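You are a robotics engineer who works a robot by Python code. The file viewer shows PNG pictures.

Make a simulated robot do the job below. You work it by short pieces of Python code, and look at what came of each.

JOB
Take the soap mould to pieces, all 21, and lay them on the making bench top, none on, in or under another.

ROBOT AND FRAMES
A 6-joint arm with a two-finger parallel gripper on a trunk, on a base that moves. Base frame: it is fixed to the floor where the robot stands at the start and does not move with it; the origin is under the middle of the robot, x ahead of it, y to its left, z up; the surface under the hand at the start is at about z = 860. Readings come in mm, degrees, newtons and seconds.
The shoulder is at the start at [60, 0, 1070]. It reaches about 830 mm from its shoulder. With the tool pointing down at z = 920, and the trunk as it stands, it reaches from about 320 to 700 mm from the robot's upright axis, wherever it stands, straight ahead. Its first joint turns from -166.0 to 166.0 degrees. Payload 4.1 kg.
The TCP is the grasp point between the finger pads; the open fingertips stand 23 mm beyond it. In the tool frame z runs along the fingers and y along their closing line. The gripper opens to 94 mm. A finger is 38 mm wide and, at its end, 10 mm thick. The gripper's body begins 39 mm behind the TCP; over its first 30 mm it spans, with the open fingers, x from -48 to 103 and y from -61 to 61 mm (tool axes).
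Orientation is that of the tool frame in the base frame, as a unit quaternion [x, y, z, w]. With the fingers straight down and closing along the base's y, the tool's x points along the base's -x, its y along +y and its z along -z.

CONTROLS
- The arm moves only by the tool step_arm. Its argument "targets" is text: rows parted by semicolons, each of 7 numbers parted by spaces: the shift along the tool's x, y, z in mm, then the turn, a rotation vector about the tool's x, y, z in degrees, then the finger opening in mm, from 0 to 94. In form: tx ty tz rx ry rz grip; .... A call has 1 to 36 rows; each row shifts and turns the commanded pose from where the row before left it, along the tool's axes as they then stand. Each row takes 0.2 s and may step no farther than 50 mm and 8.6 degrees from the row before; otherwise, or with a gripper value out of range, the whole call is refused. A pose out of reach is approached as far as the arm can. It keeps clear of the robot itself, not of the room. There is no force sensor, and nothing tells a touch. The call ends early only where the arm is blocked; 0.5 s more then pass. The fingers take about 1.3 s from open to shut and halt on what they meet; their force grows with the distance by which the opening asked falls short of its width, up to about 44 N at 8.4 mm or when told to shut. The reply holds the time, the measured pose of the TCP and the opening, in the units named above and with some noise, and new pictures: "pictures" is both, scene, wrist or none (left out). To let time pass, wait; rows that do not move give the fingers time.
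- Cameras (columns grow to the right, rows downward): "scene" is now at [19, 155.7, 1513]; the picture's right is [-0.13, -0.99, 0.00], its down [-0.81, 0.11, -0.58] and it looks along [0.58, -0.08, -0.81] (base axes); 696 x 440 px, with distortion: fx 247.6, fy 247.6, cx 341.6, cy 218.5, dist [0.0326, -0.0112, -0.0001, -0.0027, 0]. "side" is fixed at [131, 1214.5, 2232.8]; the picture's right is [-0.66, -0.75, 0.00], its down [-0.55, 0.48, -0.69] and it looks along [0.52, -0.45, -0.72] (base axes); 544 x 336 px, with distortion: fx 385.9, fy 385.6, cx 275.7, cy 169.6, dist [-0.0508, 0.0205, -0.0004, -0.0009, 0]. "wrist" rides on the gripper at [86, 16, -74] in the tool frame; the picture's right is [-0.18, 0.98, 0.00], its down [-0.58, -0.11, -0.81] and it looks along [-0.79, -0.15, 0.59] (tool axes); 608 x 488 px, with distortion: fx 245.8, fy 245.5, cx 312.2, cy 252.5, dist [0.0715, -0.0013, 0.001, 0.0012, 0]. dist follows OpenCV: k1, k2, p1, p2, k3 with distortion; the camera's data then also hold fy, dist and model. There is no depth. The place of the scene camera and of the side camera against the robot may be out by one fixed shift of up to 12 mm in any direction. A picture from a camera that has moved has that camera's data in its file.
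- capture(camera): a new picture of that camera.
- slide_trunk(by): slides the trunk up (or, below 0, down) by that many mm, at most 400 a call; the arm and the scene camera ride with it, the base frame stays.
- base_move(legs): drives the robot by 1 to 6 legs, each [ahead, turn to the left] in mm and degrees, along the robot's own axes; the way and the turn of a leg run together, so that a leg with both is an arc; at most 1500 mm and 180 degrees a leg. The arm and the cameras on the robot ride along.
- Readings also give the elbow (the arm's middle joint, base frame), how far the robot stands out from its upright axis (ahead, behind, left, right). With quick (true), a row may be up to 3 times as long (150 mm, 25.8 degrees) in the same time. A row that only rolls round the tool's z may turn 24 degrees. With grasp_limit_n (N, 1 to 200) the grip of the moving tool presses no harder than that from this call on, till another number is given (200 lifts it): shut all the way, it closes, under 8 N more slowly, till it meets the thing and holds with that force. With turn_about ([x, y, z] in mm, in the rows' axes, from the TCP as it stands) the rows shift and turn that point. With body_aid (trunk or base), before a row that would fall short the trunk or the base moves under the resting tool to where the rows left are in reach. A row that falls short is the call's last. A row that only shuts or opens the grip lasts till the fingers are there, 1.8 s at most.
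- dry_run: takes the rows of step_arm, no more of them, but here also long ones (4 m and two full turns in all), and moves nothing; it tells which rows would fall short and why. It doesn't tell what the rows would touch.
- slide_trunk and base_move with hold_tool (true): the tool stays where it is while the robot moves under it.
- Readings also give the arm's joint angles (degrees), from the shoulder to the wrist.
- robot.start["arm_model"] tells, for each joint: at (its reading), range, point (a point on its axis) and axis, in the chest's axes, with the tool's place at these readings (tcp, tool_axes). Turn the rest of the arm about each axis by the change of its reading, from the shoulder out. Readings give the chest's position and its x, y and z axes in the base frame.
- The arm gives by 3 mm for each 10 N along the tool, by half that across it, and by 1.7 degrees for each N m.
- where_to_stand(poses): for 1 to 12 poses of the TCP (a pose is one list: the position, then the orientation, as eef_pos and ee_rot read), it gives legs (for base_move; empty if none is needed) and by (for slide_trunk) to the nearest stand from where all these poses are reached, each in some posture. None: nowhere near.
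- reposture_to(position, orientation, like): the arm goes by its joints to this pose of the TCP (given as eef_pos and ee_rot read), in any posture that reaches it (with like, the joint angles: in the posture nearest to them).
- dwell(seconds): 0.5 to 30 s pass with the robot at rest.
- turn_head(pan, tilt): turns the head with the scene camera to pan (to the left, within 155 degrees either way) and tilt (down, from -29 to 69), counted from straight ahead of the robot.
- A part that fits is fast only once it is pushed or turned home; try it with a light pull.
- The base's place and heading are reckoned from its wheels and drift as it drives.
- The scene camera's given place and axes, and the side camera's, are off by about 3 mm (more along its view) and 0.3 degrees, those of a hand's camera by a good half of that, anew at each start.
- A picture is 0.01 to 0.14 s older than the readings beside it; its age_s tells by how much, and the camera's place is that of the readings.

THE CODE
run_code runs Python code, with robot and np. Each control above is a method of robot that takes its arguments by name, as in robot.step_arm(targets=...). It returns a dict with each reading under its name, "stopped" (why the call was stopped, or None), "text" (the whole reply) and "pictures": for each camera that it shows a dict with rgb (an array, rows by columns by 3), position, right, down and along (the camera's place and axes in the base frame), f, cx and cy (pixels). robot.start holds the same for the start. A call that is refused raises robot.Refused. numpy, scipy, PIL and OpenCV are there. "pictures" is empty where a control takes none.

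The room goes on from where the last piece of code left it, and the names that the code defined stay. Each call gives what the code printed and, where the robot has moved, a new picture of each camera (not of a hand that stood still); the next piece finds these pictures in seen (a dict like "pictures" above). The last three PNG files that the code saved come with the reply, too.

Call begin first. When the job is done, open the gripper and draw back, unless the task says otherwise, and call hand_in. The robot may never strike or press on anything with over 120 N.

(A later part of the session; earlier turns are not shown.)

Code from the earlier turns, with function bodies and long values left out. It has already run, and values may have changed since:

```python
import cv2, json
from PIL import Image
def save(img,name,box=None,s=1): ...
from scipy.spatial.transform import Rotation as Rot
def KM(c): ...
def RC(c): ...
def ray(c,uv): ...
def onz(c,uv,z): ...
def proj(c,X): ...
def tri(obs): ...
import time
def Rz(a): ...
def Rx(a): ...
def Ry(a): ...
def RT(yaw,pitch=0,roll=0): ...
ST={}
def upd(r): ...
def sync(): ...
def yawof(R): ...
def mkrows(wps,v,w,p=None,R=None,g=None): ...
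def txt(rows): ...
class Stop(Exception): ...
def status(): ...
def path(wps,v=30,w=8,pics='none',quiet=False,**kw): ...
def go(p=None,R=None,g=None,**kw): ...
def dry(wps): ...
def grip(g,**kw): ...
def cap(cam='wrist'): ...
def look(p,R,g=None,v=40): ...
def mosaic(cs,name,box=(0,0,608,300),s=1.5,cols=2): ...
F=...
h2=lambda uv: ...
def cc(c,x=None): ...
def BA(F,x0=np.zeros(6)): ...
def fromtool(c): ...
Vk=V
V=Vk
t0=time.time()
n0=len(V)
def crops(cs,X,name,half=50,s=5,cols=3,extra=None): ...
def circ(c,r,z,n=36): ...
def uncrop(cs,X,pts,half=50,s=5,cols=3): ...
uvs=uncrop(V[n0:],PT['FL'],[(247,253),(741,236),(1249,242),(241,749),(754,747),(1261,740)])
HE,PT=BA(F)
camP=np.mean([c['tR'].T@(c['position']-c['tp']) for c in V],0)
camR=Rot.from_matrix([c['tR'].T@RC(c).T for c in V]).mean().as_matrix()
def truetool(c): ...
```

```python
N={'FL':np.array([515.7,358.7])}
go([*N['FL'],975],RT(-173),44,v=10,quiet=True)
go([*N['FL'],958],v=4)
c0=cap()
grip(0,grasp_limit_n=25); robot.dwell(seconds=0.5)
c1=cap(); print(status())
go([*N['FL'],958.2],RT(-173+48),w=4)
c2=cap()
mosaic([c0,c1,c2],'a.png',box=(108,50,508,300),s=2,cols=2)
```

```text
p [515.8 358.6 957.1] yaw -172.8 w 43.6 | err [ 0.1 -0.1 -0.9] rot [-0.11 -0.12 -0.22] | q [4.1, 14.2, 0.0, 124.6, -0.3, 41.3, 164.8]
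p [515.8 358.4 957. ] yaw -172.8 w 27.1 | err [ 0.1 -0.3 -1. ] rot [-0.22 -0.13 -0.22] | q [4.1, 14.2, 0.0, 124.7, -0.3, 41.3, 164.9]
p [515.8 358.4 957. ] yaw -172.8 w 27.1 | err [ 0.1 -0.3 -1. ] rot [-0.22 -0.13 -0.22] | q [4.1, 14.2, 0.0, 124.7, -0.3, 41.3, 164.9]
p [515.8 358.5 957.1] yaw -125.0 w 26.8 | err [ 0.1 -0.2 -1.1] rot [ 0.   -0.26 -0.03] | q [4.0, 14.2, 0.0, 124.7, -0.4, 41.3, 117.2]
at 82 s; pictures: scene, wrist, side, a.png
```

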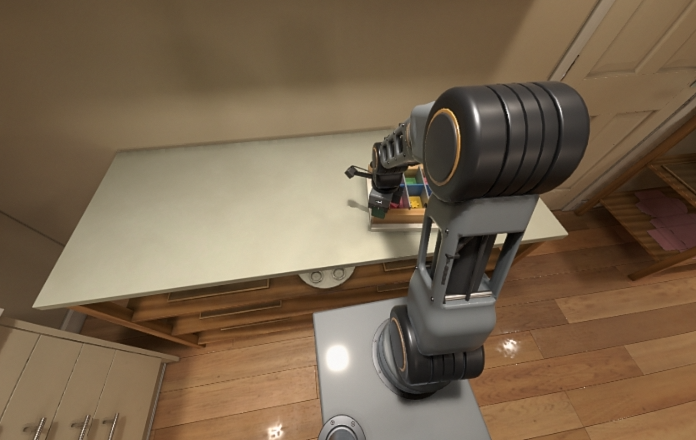

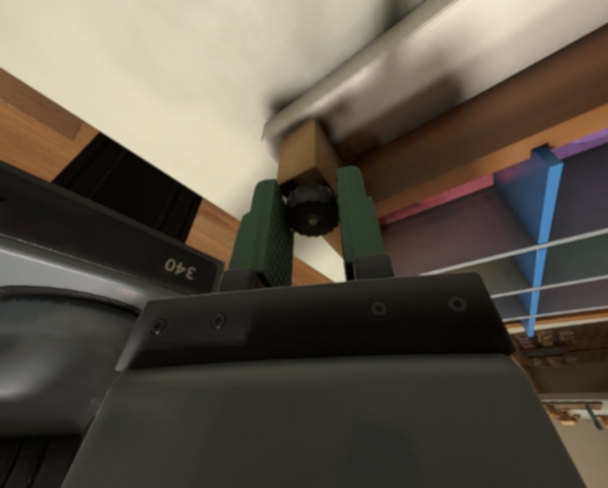

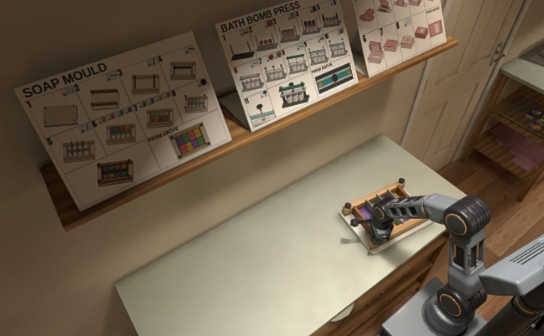

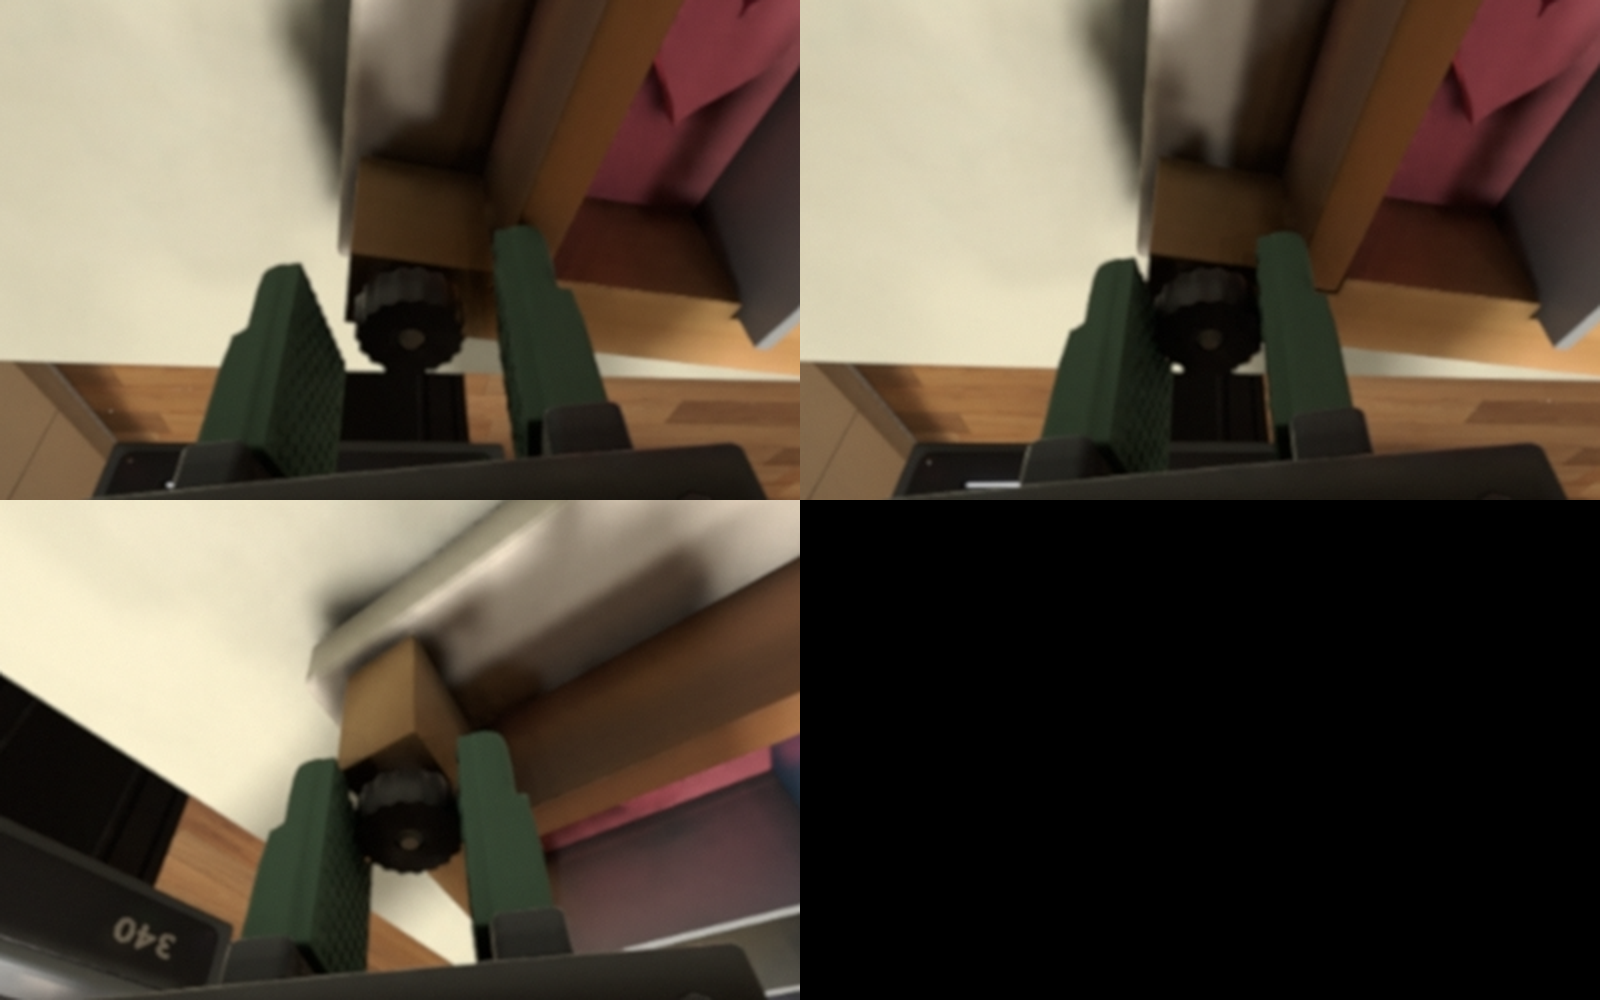

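```python
cs=[c1,c2]
for yaw,z in ((-50,958.5),(20,958.8),(90,959.1),(158,959.4)):
    go([*N['FL'],z],RT(yaw),w=8); cs.append(cap())
mosaic(cs,'a.png',box=(262,160,362,260),s=5,cols=3)
```

```text
p [515.6 358.4 957.3] yaw -49.9 w 26.8 | err [-0.1 -0.3 -1.2] rot [ 0.1  -0.05 -0.1 ] | q [4.2, 14.1, 0.0, 124.7, -0.1, 41.3, 41.7]
p [515.5 358.3 957.5] yaw 19.9 w 26.8 | err [-0.2 -0.4 -1.3] rot [0.11 0.02 0.08] | q [4.2, 14.0, 0.0, 124.8, -0.1, 41.2, -28.1]
p [515.6 359.2 958.3] yaw 90.0 w 26.7 | err [-0.1  0.5 -0.8] rot [-0.16  0.    0.  ] | q [4.2, 14.1, 0.0, 124.6, -0.1, 41.5, -98.2]
p [515.7 359.4 958.5] yaw 158.1 w 26.7 | err [ 0.   0.7 -0.9] rot [-0.25 -0.07 -0.1 ] | q [4.0, 14.0, 0.0, 124.7, -0.5, 41.4, -165.9]
at 91 s; pictures: scene, wrist, side, a.png
```

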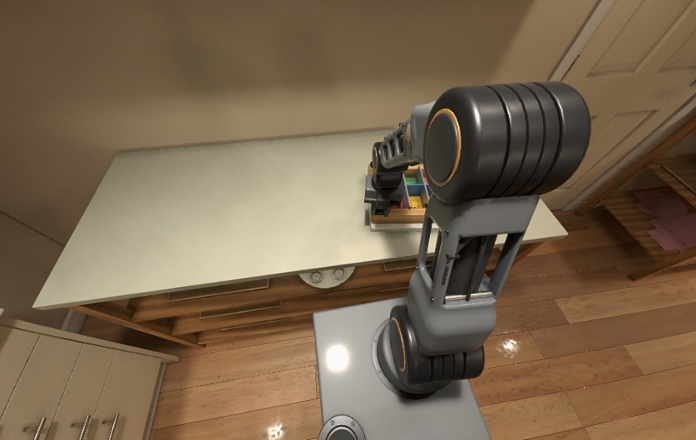

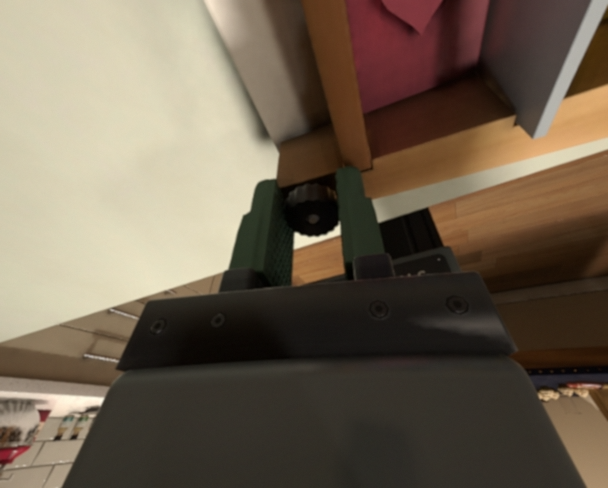

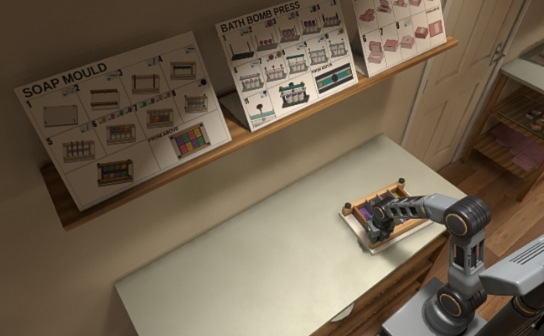

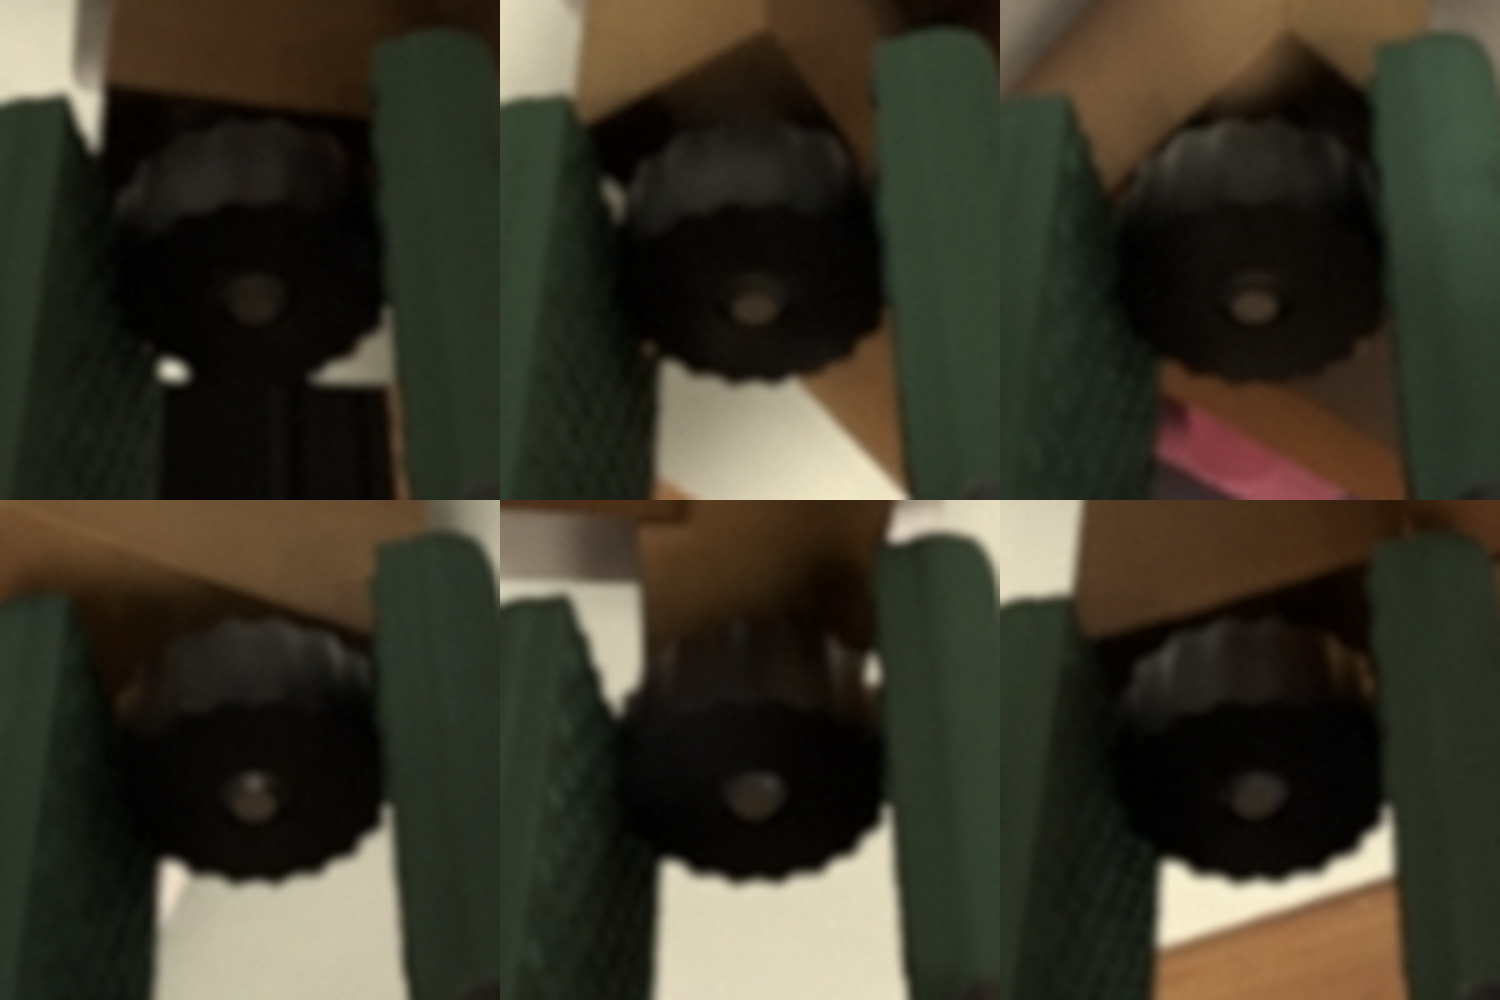

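```python
a=cap()
go([*N['FL'],961.4],v=1); b=cap()
go([*N['FL'],959.4],v=1); c=cap()
print(a['position'],b['position'],c['position'])
def flow(a,b,box):
    x0,y0,x1,y1=box
    A=cv2.cvtColor(a['rgb'],cv2.COLOR_RGB2GRAY).astype(np.float32); B=cv2.cvtColor(b['rgb'],cv2.COLOR_RGB2GRAY).astype(np.float32)
    m=20; X0,Y0=max(0,x0-m),max(0,y0-m)
    W=np.float32([[1,0,x0-X0],[0,1,y0-Y0]])
    try: cc_,W=cv2.findTransformECC(A[y0:y1,x0:x1],B[Y0:y1+m,X0:x1+m],W,cv2.MOTION_TRANSLATION,(3,100,1e-5),None,3)
    except Exception as e: return None
    return np.round(W[:,2]-[x0-X0,y0-Y0],2),round(cc_,3)
for box in [(340,20,560,150),(290,190,335,240),(20,190,200,300)]: print(flow(a,b,box),flow(a,c,box))
mosaic([a,b,c],'a.png',box=(262,160,362,260),s=5,cols=3)
```

```text
p [515.7 359.4 958.5] yaw 158.0 w 26.7 | err [ 0.   0.7 -2.9] rot [-0.34  0.07  0.01] | q [4.1, 14.0, 0.0, 124.7, -0.5, 41.4, -165.7]
p [515.7 359.4 958.5] yaw 158.0 w 26.7 | err [ 0.   0.7 -0.9] rot [-0.45  0.09  0.01] | q [4.0, 14.0, 0.0, 124.7, -0.5, 41.3, -165.7]
[ 591.4  311.4 1032.8] [ 591.4  311.4 1032.8] [ 591.3  311.3 1032.9]
(array([-0.29, -0.23]), 1.0) (array([-0.29, -0.23]), 1.0)
(array([-0.06, -0.  ]), 1.0) (array([-0.06, -0.02]), 0.999)
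(array([0.35, 0.15]), 0.999) (array([0.41, 0.17]), 0.999)
at 92 s; pictures: scene, wrist, side, a.png
```

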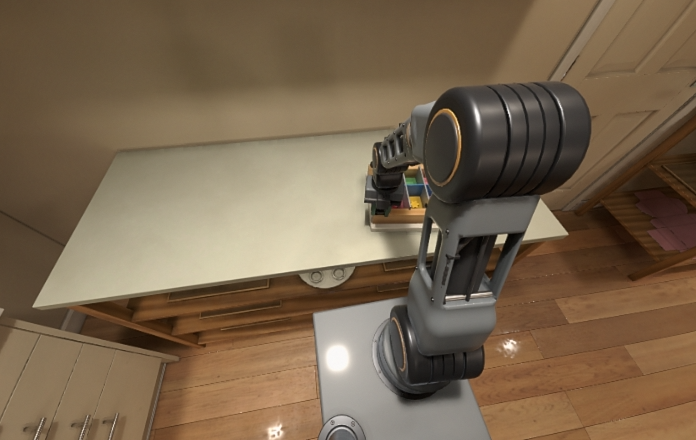

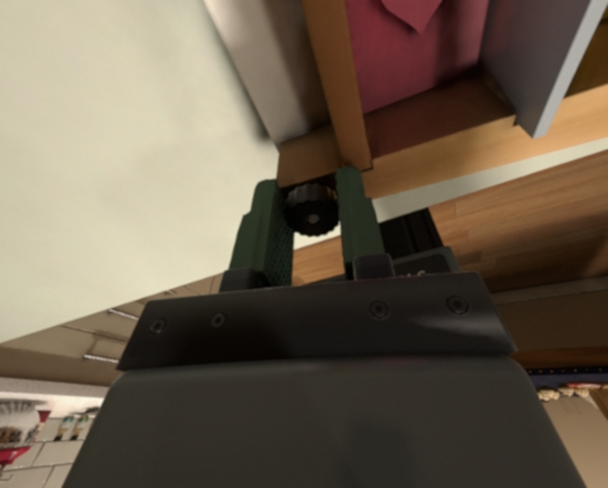

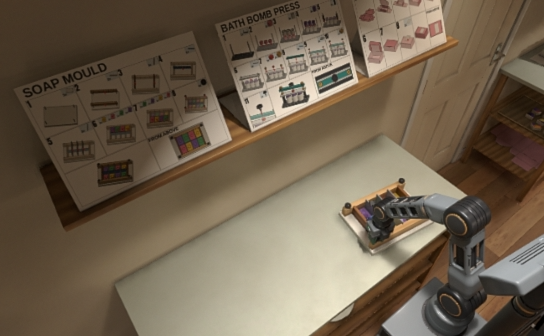

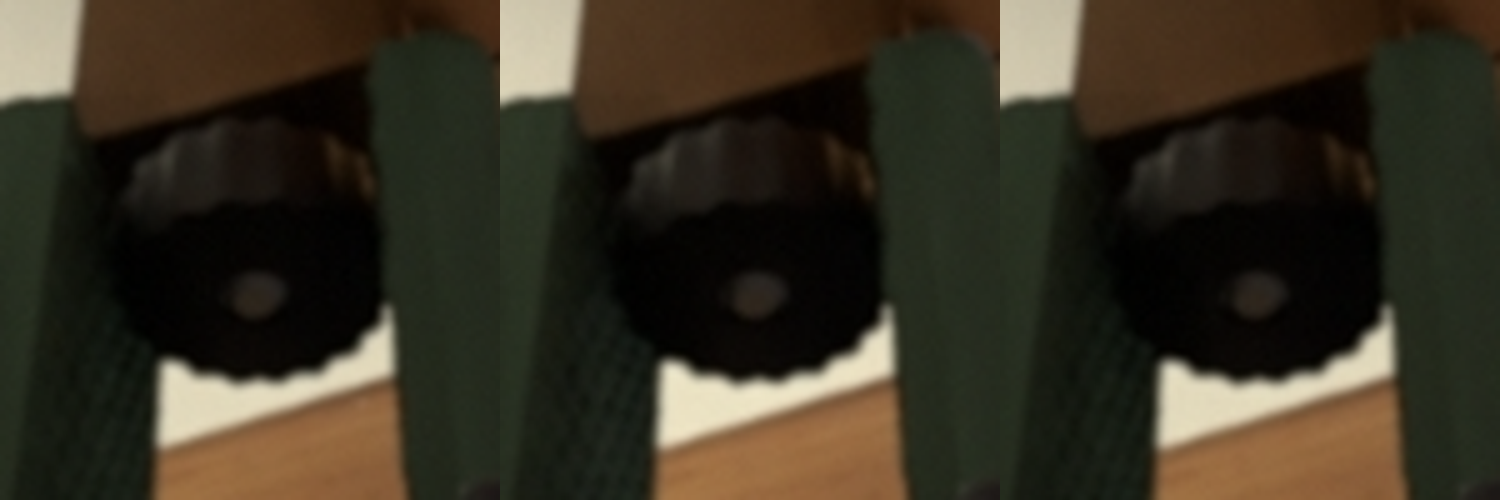

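```python
def roll_to(yaw,g=None):
    d=yaw-ST['yaw']; n=int(np.ceil(abs(d)/23.5)); g=ST['g'] if g is None else g
    r=robot.step_arm(targets='; '.join('0 0 0 0 0 %.4f %.2f'%(-d/n,g) for i in range(n)),pictures='none')
    upd(r); ST['cR']=ST['cR']@Rz(-d); ST['g']=g; ST['yaw']=yaw
    if r['stopped']: print(r['text']); sync(); raise Stop(r['stopped'])
def screw(xy,y0,y1,z0,pitch=1.5):
    n=4; path([([*xy,z0+pitch*(y1-y0)/360*k/n],RT(y0+(y1-y0)*k/n)) for k in range(1,n+1)],w=8.3,quiet=True); ST['yaw']=y1
def pulltest(d=2):
    p=ST['cp'].copy(); za=ST['p'][2]
    go(p+[0,0,d],v=1,quiet=True); zb=ST['p'][2]
    if zb-za<1.1: go(p,v=2,quiet=True)
    return za,zb
def cycle(xy,y0,y1,z0):
    grip(38,quiet=True); roll_to(y0); go([*xy,z0],RT(y0),quiet=True)
    grip(0,quiet=True,grasp_limit_n=25); zs=ST['p'][2]; a=cap()
    screw(xy,y0,y1,z0); b=cap()
    za,zb=pulltest()
    print('start z %.1f end %.1f pulled %.1f'%(zs,za,zb),status()); return zb-za>=1.1,a,b
ST['yaw']=158; cs=[]
for k in range(3):
    free,a,b=cycle(N['FL'],-173,158,958.5+k); cs+= [a,b]
    if free: break
mosaic(cs,'a.png',box=(262,160,362,260),s=5,cols=3)
```

```text
start z 955.9 end 957.4 pulled 957.4 p [514.7 359.7 957.4] yaw 158.2 w 26.8 | err [-1.    1.   -2.48] rot [-0.32  0.18 -0.21] | q [4.1, 14.1, 0.0, 124.8, -0.3, 41.1, -166.1]
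start z 957.0 end 957.1 pulled 957.1 p [515.6 359.  957.1] yaw 158.4 w 26.7 | err [-0.1   0.3  -3.78] rot [-0.13 -0.09 -0.44] | q [4.1, 14.2, 0.0, 124.6, -0.3, 41.4, -166.4]
start z 956.4 end 957.1 pulled 957.2 p [515.6 359.2 957.1] yaw 158.5 w 26.6 | err [-0.1   0.5  -4.78] rot [-0.11  0.02 -0.55] | q [4.1, 14.0, 0.0, 124.9, -0.2, 41.1, -166.5]
at 140 s; pictures: scene, wrist, side, a.png
```

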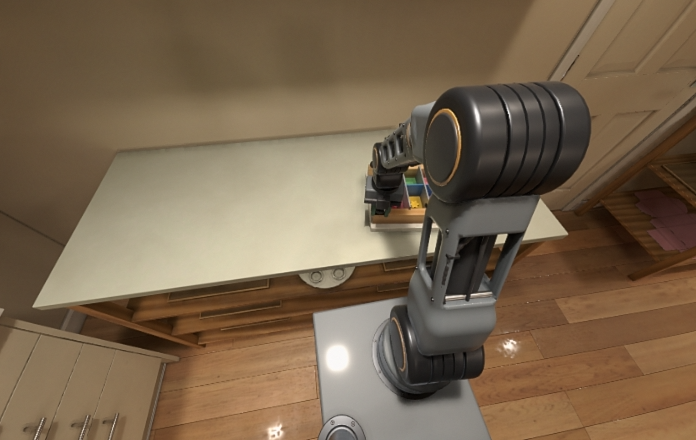

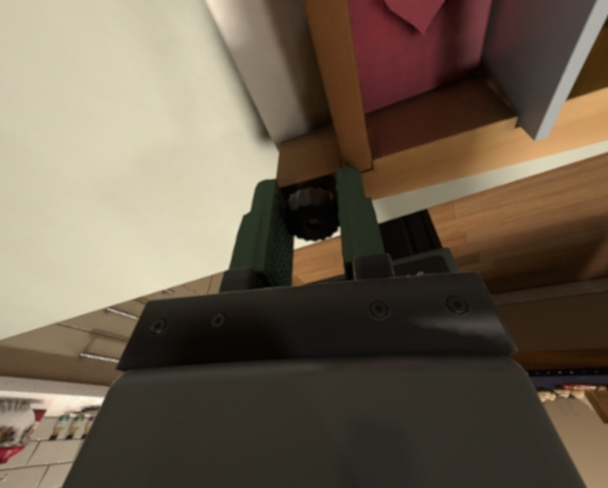

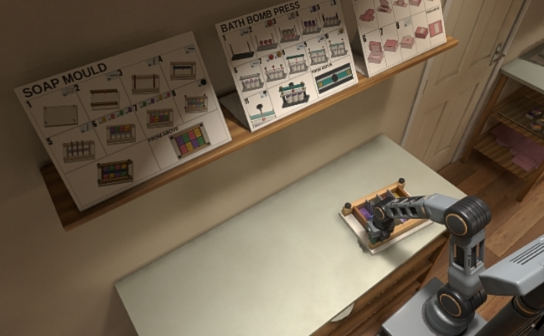

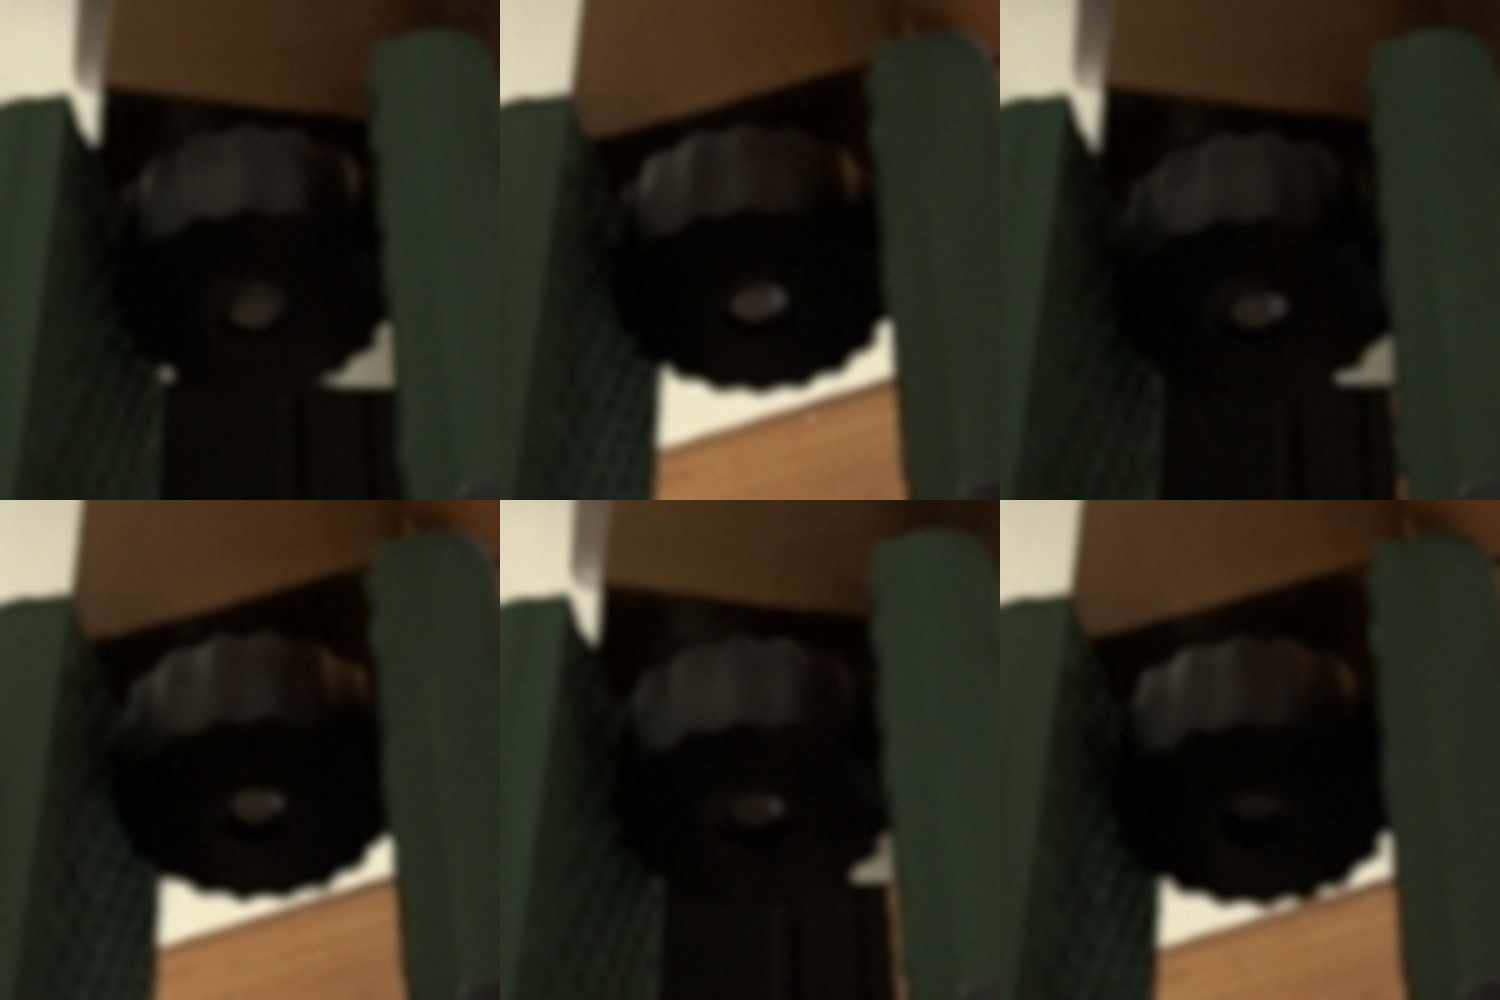

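```python
grip(38); print(cap()['position'])
for dz in (2,-2,1,1,1,-1,-1,-1,0,0,4,-4):
    r=go(ST['cp']+[0,0,dz],v=1,quiet=True); print(dz,r['time'],ST['p'],cap()['position'],ST['q'],r['chest position'])
```

```text
p [515.1 359.3 956.1] yaw 158.5 w 37.7 | err [-0.6   0.6  -5.78] rot [-0.13 -0.09 -0.55] | q [4.1, 14.1, 0.0, 124.9, -0.2, 40.9, -166.5]
[ 589.1  313.3 1031.1]
2 141.7 [516.2 358.5 957.2] [ 590.4  312.4 1032.3] [4.1, 13.9, 0.0, 124.9, -0.2, 41.1, -166.5] [100.3, 414.6, 1069.2]
-2 142.4 [516.  359.2 955.5] [ 590.8  312.7 1029.9] [4.1, 14.4, 0.0, 124.7, -0.2, 40.9, -166.5] [100.4, 414.6, 1069.2]
1 142.9 [516.1 359.7 957.4] [ 590.8  313.5 1031.7] [4.1, 14.2, 0.0, 124.7, -0.2, 41.0, -166.5] [100.2, 414.6, 1069.2]
1 143.3 [515.3 359.2 957.5] [ 590.5  312.9 1032.1] [4.1, 14.1, 0.0, 124.7, -0.2, 41.2, -166.5] [100.2, 414.6, 1069.2]
1 143.7 [516.1 358.4 959.3] [ 590.6  312.9 1033.7] [4.1, 13.9, 0.0, 124.6, -0.2, 41.4, -166.5] [100.2, 414.6, 1069.2]
-1 144.0 [516.2 358.4 959.3] [ 590.7  312.9 1033.7] [4.1, 13.9, 0.0, 124.6, -0.2, 41.4, -166.5] [100.3, 414.6, 1069.2]
-1 144.4 [515.4 359.3 956.6] [ 590.1  312.5 1032.6] [4.1, 14.1, 0.0, 124.7, -0.2, 41.2, -166.5] [100.3, 414.6, 1069.2]
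-1 145.0 [515.3 358.3 955.2] [ 590.4  312.5 1031. ] [4.1, 14.3, 0.0, 124.7, -0.2, 40.9, -166.5] [100.2, 414.6, 1069.2]
0 145.2 [515.3 358.3 955.2] [ 590.4  312.5 1031. ] [4.1, 14.3, 0.0, 124.7, -0.2, 40.9, -166.5] [100.3, 414.6, 1069.2]
0 145.5 [515.4 358.3 955.2] [ 590.4  312.5 1031. ] [4.1, 14.3, 0.0, 124.7, -0.2, 40.9, -166.5] [100.3, 414.6, 1069.2]
4 146.6 [515.6 358.9 959.7] [ 590.3  312.3 1033.9] [4.2, 13.7, 0.0, 124.7, -0.2, 41.6, -166.6] [100.3, 414.6, 1069.2]
-4 147.7 [515.5 359.1 955.5] [ 590.4  313.  1031.7] [4.1, 14.2, 0.0, 124.8, -0.2, 41.0, -166.5] [100.3, 414.7, 1069.2]
at 148 s; pictures: scene, wrist, side
```

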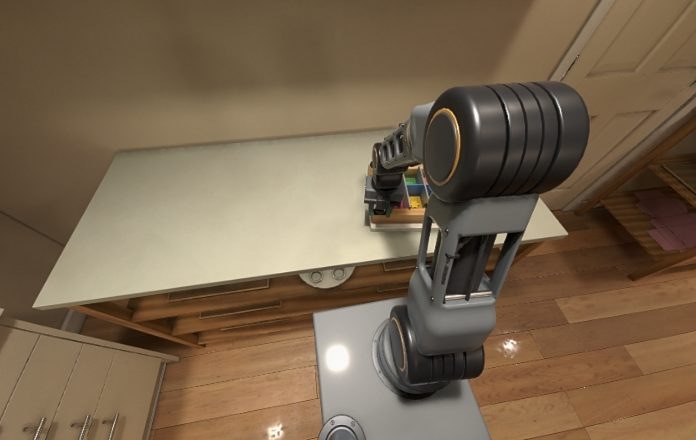

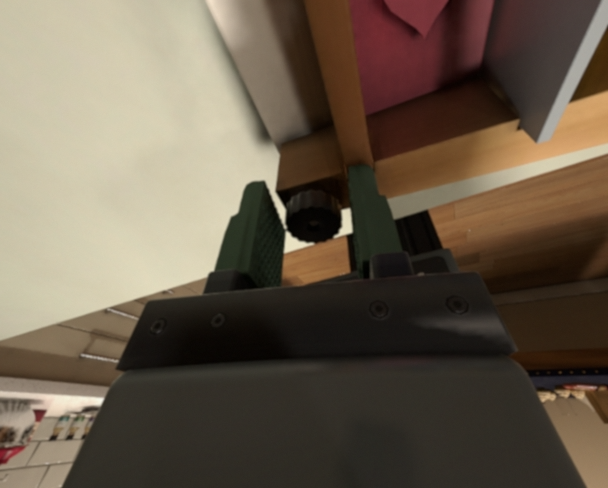

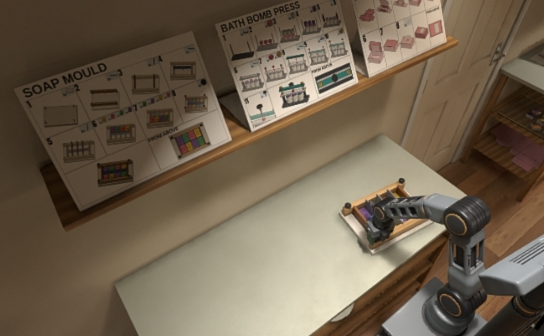

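```python
def est():
    c=cap(); p,R=truetool(c)
    return (p+c['tp'])/2, Rot.from_matrix([R,c['tR']]).mean().as_matrix(), c
def fix(tp=1.0,tr=0.45):
    p,R,c=est(); e=p-ST['cp']
    ST['cp']=ST['cp']+np.where(np.abs(e)>tp,e,0.3*e)
    er=Rot.from_matrix(ST['cR'].T@R).as_rotvec()
    ST['cR']=ST['cR']@Rot.from_rotvec(np.where(np.abs(np.degrees(er))>tr,er,0.3*er)).as_matrix()
    return c
def pulltest(d=2.5):
    za=ST['p'][2]; go(ST['cp']+[0,0,d],v=1.3,quiet=True); return za,ST['p'][2]
def cycle(xy,y0,y1,z0,first=False):
    if not first:
        grip(38,quiet=True); roll_to(y0)
    fix(); go([*xy,z0],RT(y0),quiet=True)
    grip(0,quiet=True,grasp_limit_n=25); zs=ST['p'][2]; a=cap()
    screw(xy,y0,y1,z0,1.1); b=cap()
    za,zb=pulltest()
    print('z %.1f %.1f %.1f'%(zs,za,zb),status()); return zb-za>=0.8,a,b
cs=[]
for k in range(6):
    free,a,b=cycle(N['FL'],-173,158,958.5+k*0.9); cs+= [b]
    if free: break
mosaic(cs,'a.png',box=(262,160,362,260),s=5,cols=3)
```

```text
z 959.1 959.5 960.8 p [515.7 358.7 960.8] yaw 158.6 w 26.5 | err [ 0.    0.   -1.21] rot [ 0.11 -0.02 -0.57] | q [4.3, 13.7, 0.0, 124.6, 0.1, 41.8, -167.0]
at 163 s; pictures: scene, wrist, side, a.png
```

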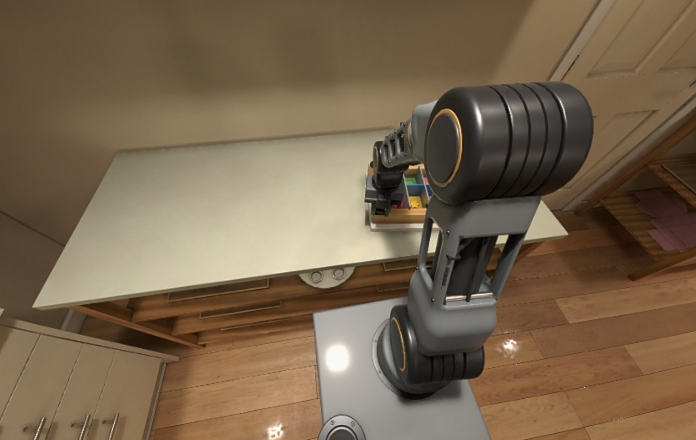

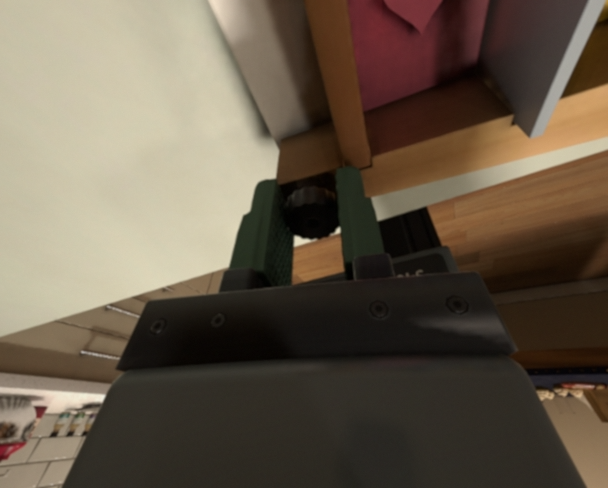

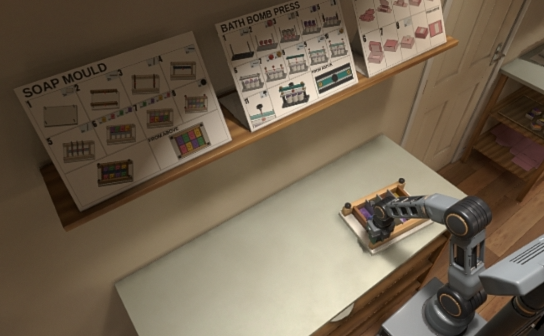

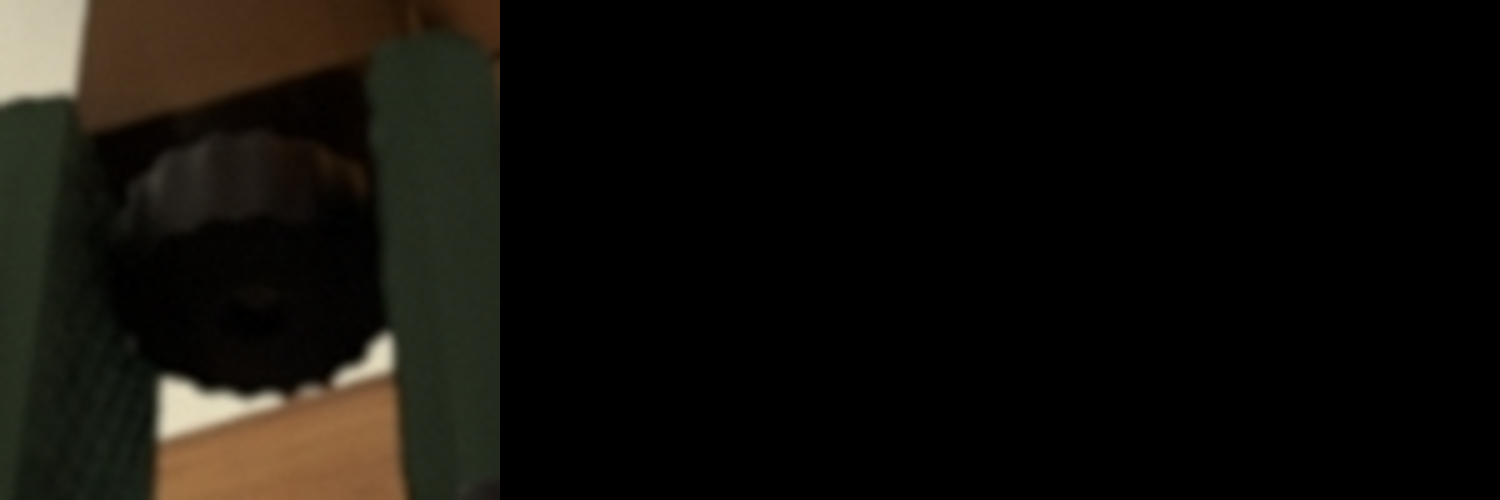

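```python
c=cap()
BX=[(345,20,560,150),(290,190,335,240),(20,190,200,300)]
for box in BX: print(flow(b,c,box))
print(b['position'],c['position'])
go(ST['cp']+[0,0,2],v=1); d=cap()
for box in BX: print(flow(c,d,box))
print(d['position'])
mosaic([b,c,d],'a.png',box=(242,130,382,270),s=4,cols=3)
```

```text
(array([-3.59, -2.31]), 0.996)
(array([ 0.14, -0.11]), 0.985)
(array([-0.3 , -0.39]), 0.999)
[ 589.2  311.9 1033.8] [ 590.4  312.9 1034.6]
p [516.7 358.2 963.2] yaw 158.4 w 26.5 | err [ 1.   -0.5  -0.81] rot [ 0.11 -0.02 -0.44] | q [4.3, 13.4, 0.0, 124.4, 0.1, 42.2, -167.0]
(array([-4.02, -2.09]), 0.992)
(array([0.15, 0.13]), 0.985)
(array([-0.88, -0.67]), 0.998)
[ 591.  311. 1037.]
at 164 s; pictures: scene, wrist, side, a.png
```

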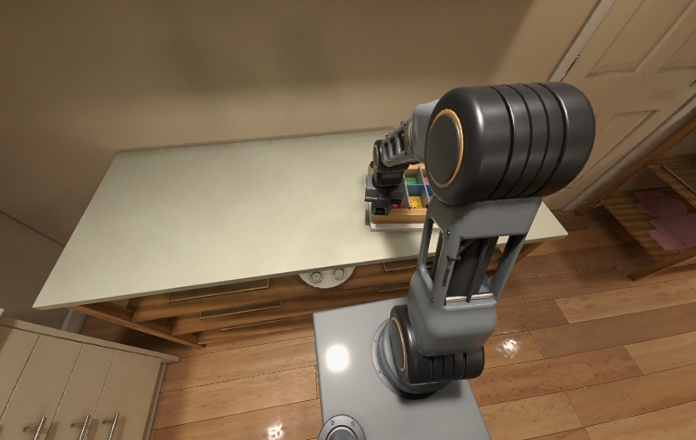

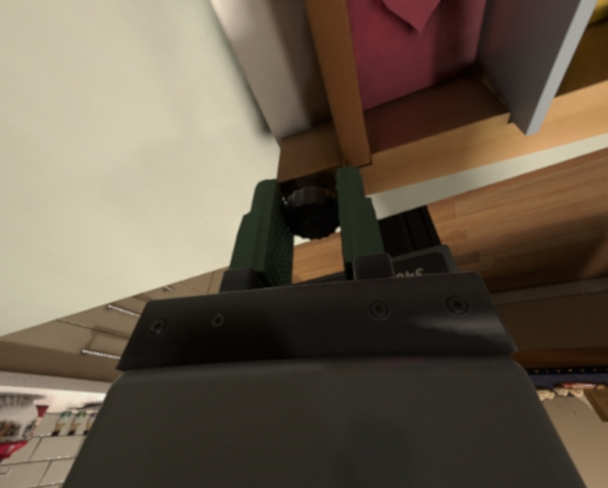

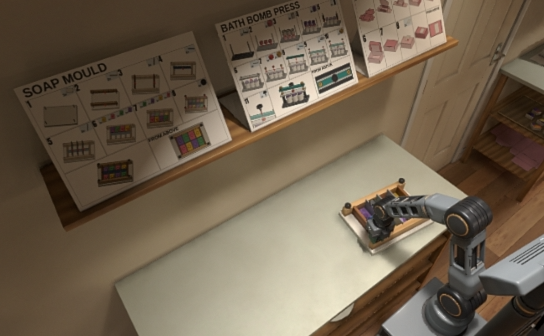

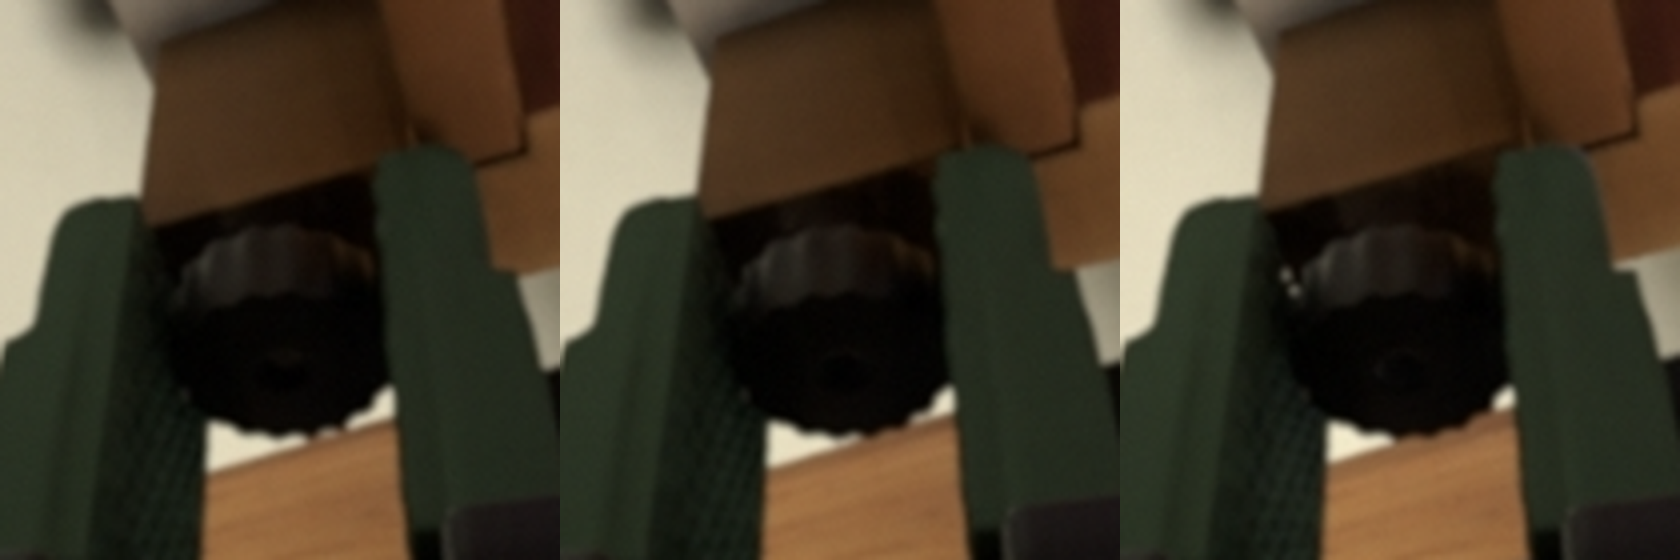

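```python
cs=[]
for dz in (4,4,6):
    a=cap(); go(ST['cp']+[0,0,dz],v=1.5); b=cap(); print(flow(a,b,BX[0])); cs.append(b)
go(ST['cp']+[0,0,30],v=8); cs.append(cap())
mosaic(cs,'a.png',box=(222,100,402,270),s=4,cols=2)
```

```text
p [515.7 358.5 966.1] yaw 158.4 w 26.5 | err [ 0.   -0.2  -1.91] rot [ 0.11 -0.02 -0.44] | q [4.2, 12.9, 0.0, 124.3, 0.1, 42.9, -166.9]
(array([-5.24, -4.53]), 0.99)
p [516.4 357.7 970.9] yaw 158.4 w 26.5 | err [ 0.7  -1.   -1.11] rot [ 0.11 -0.02 -0.44] | q [4.2, 12.5, 0.0, 124.1, 0.1, 43.5, -166.9]
(array([-4.44, -4.29]), 0.993)
p [515.3 359.1 975.9] yaw 158.4 w 26.5 | err [-0.4   0.4  -2.11] rot [ 0.11 -0.02 -0.44] | q [4.2, 11.7, 0.0, 123.9, 0.1, 44.5, -166.9]
(array([-8.17, -6.69]), 0.987)
p [ 516.2  358.9 1006.9] yaw 158.4 w 26.5 | err [ 0.5   0.2  -1.11] rot [ 0.11 -0.02 -0.44] | q [4.3, 8.3, 0.0, 122.1, 0.1, 49.8, -167.0]
at 168 s; pictures: scene, wrist, side, a.png
```

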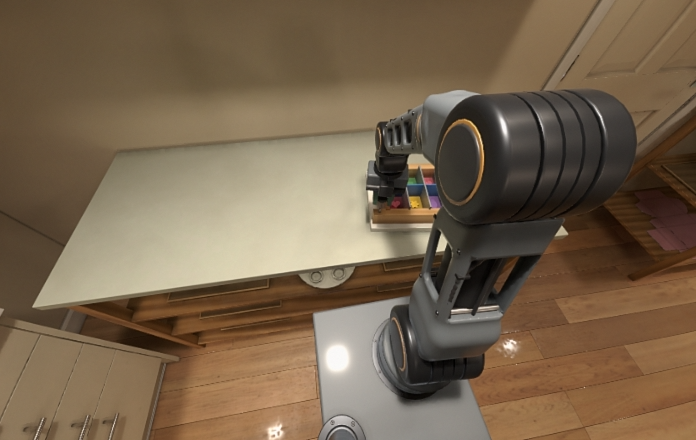

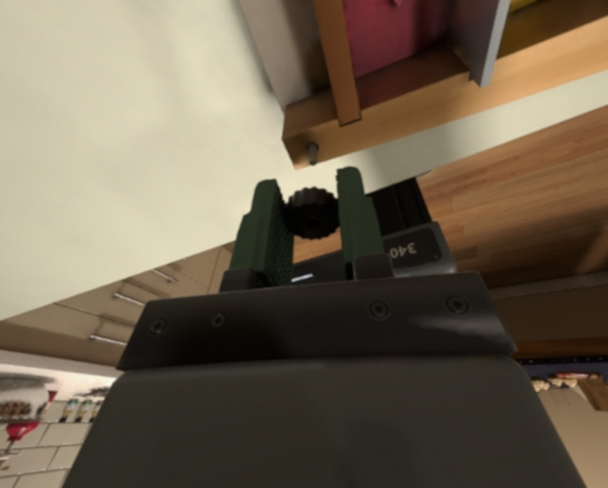

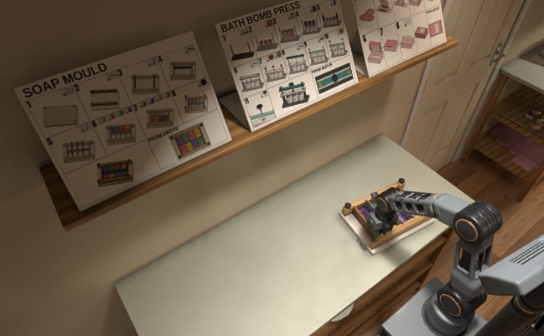

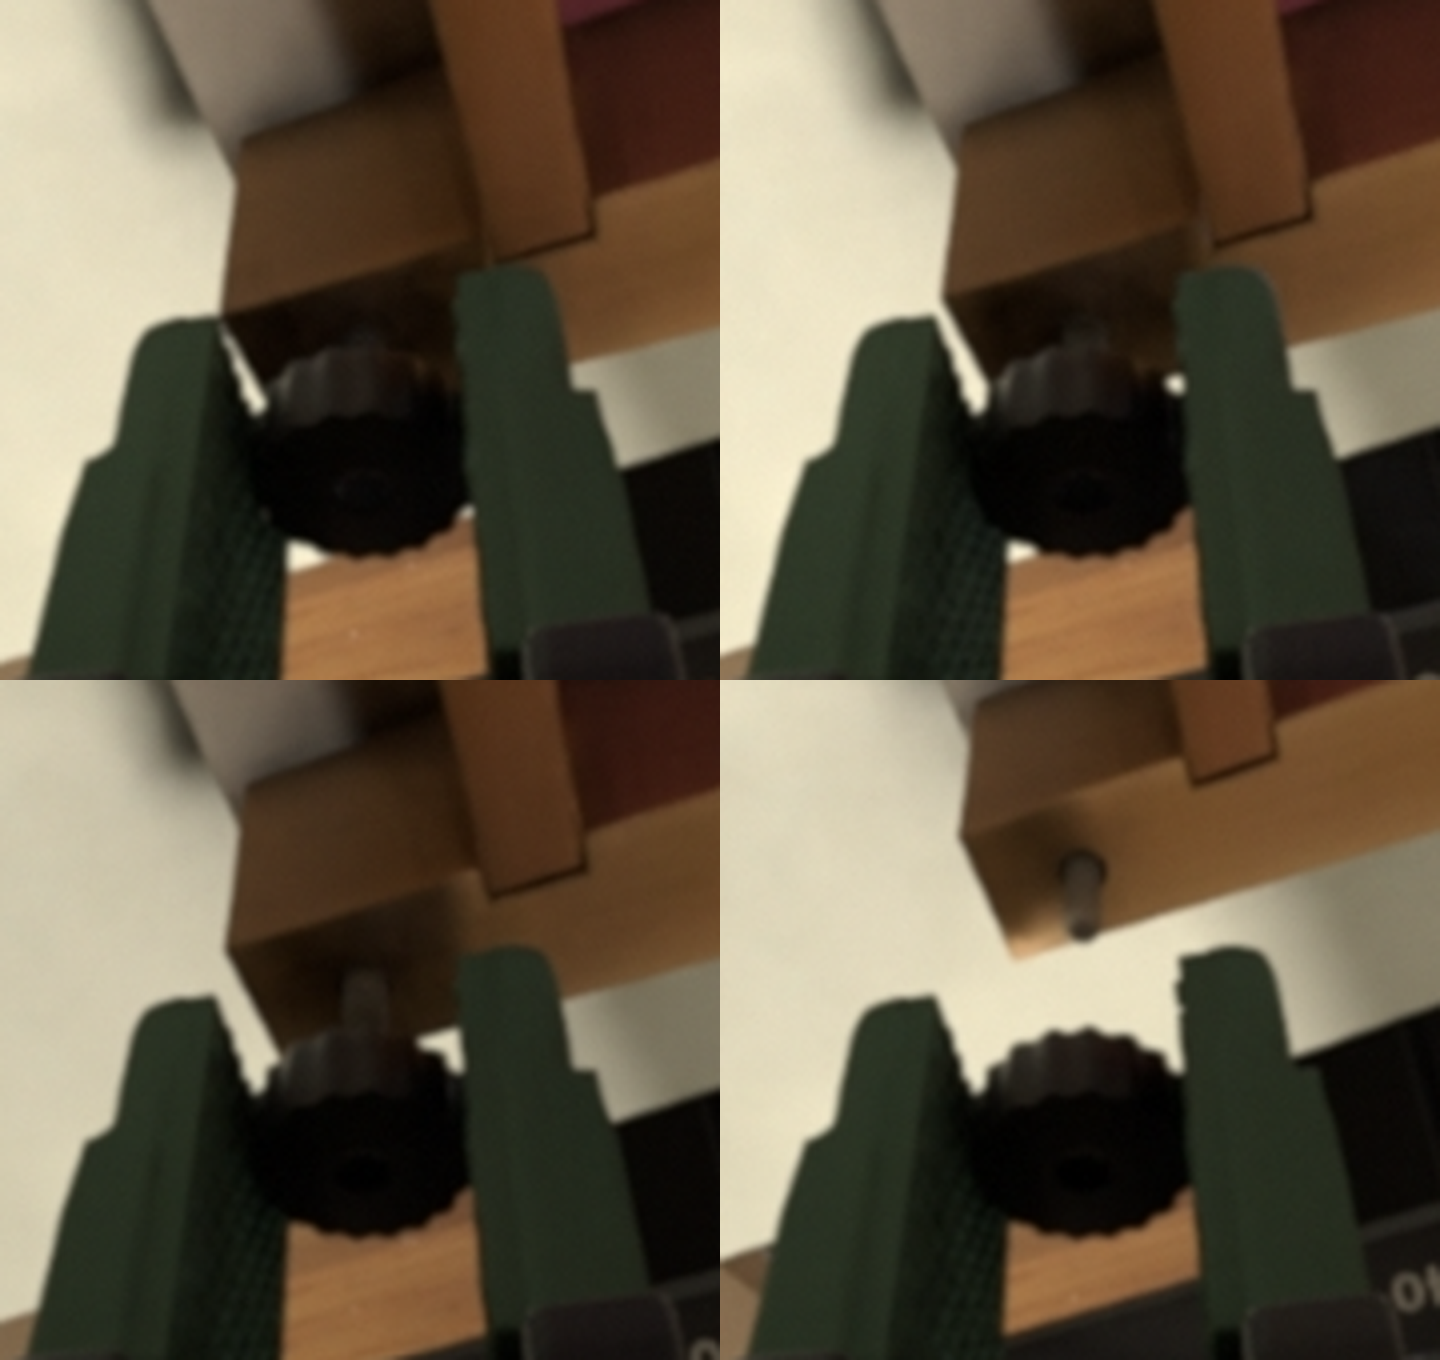

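```python
def goyaw(p,yaw,g=None,v=35,**kw):
    y0=ST['yaw']; n=max(1,int(np.ceil(abs(yaw-y0)/90))); p0=ST['cp'].copy(); p=np.array(p,float)
    r=path([(p0+(p-p0)*k/n,RT(y0+(yaw-y0)*k/n),g) for k in range(1,n+1)],v=v,w=8.3,**kw); ST['yaw']=yaw; return r
def touchdown(zmin,step=2.0,verbose=True):
    prev=est()[0][2]; z0=prev; cz0=ST['cp'][2]
    while ST['cp'][2]>zmin:
        go(ST['cp']+[0,0,-step],v=1.0,quiet=True); z=est()[0][2]
        if verbose: print('cmd %.1f z %.1f'%(ST['cp'][2],z),end=' | ')
        if prev-z<0.35 or z-ST['cp'][2]>2.3+max(0,z0-cz0): print('touch',z); return z
        prev=z
    print('no touch'); return None
goyaw([515,359,1030],158,quiet=True)
goyaw([480,-100,1030],-5)
a=cap()
goyaw([480,-100,910],-5,v=20); fix(); go([480,-100,894],RT(-5),v=5)
zt=touchdown(878)
b=cap(); mosaic([a,b],'a.png',s=2,cols=1)
```

```text
p [ 483.1 -100.1 1028.3] yaw -4.5 w 26.5 | err [ 3.1 -0.1 -1.7] rot [ 0.    0.11 -0.53] | q [53.4, 51.7, 0.0, 49.4, -0.2, 78.8, -53.0]
p [ 483.9 -100.3  907.7] yaw -4.5 w 26.5 | err [ 3.9 -0.3 -2.3] rot [ 0.    0.11 -0.53] | q [53.4, 58.9, 0.0, 57.0, -0.2, 64.1, -53.0]
p [481.1 -99.6 893.9] yaw -4.9 w 26.5 | err [ 1.1  0.4 -0.1] rot [ 0.11 -0.   -0.07] | q [53.7, 59.9, 0.0, 57.7, -0.2, 62.5, -52.8]
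cmd 892.0 z 893.1 | cmd 890.0 z 890.3 | cmd 888.0 z 888.8 | cmd 886.0 z 887.0 | cmd 884.0 z 885.4 | cmd 882.0 z 883.3 | cmd 880.0 z 883.2 | touch 883.242179387169
at 180 s; pictures: scene, wrist, side, a.png
```

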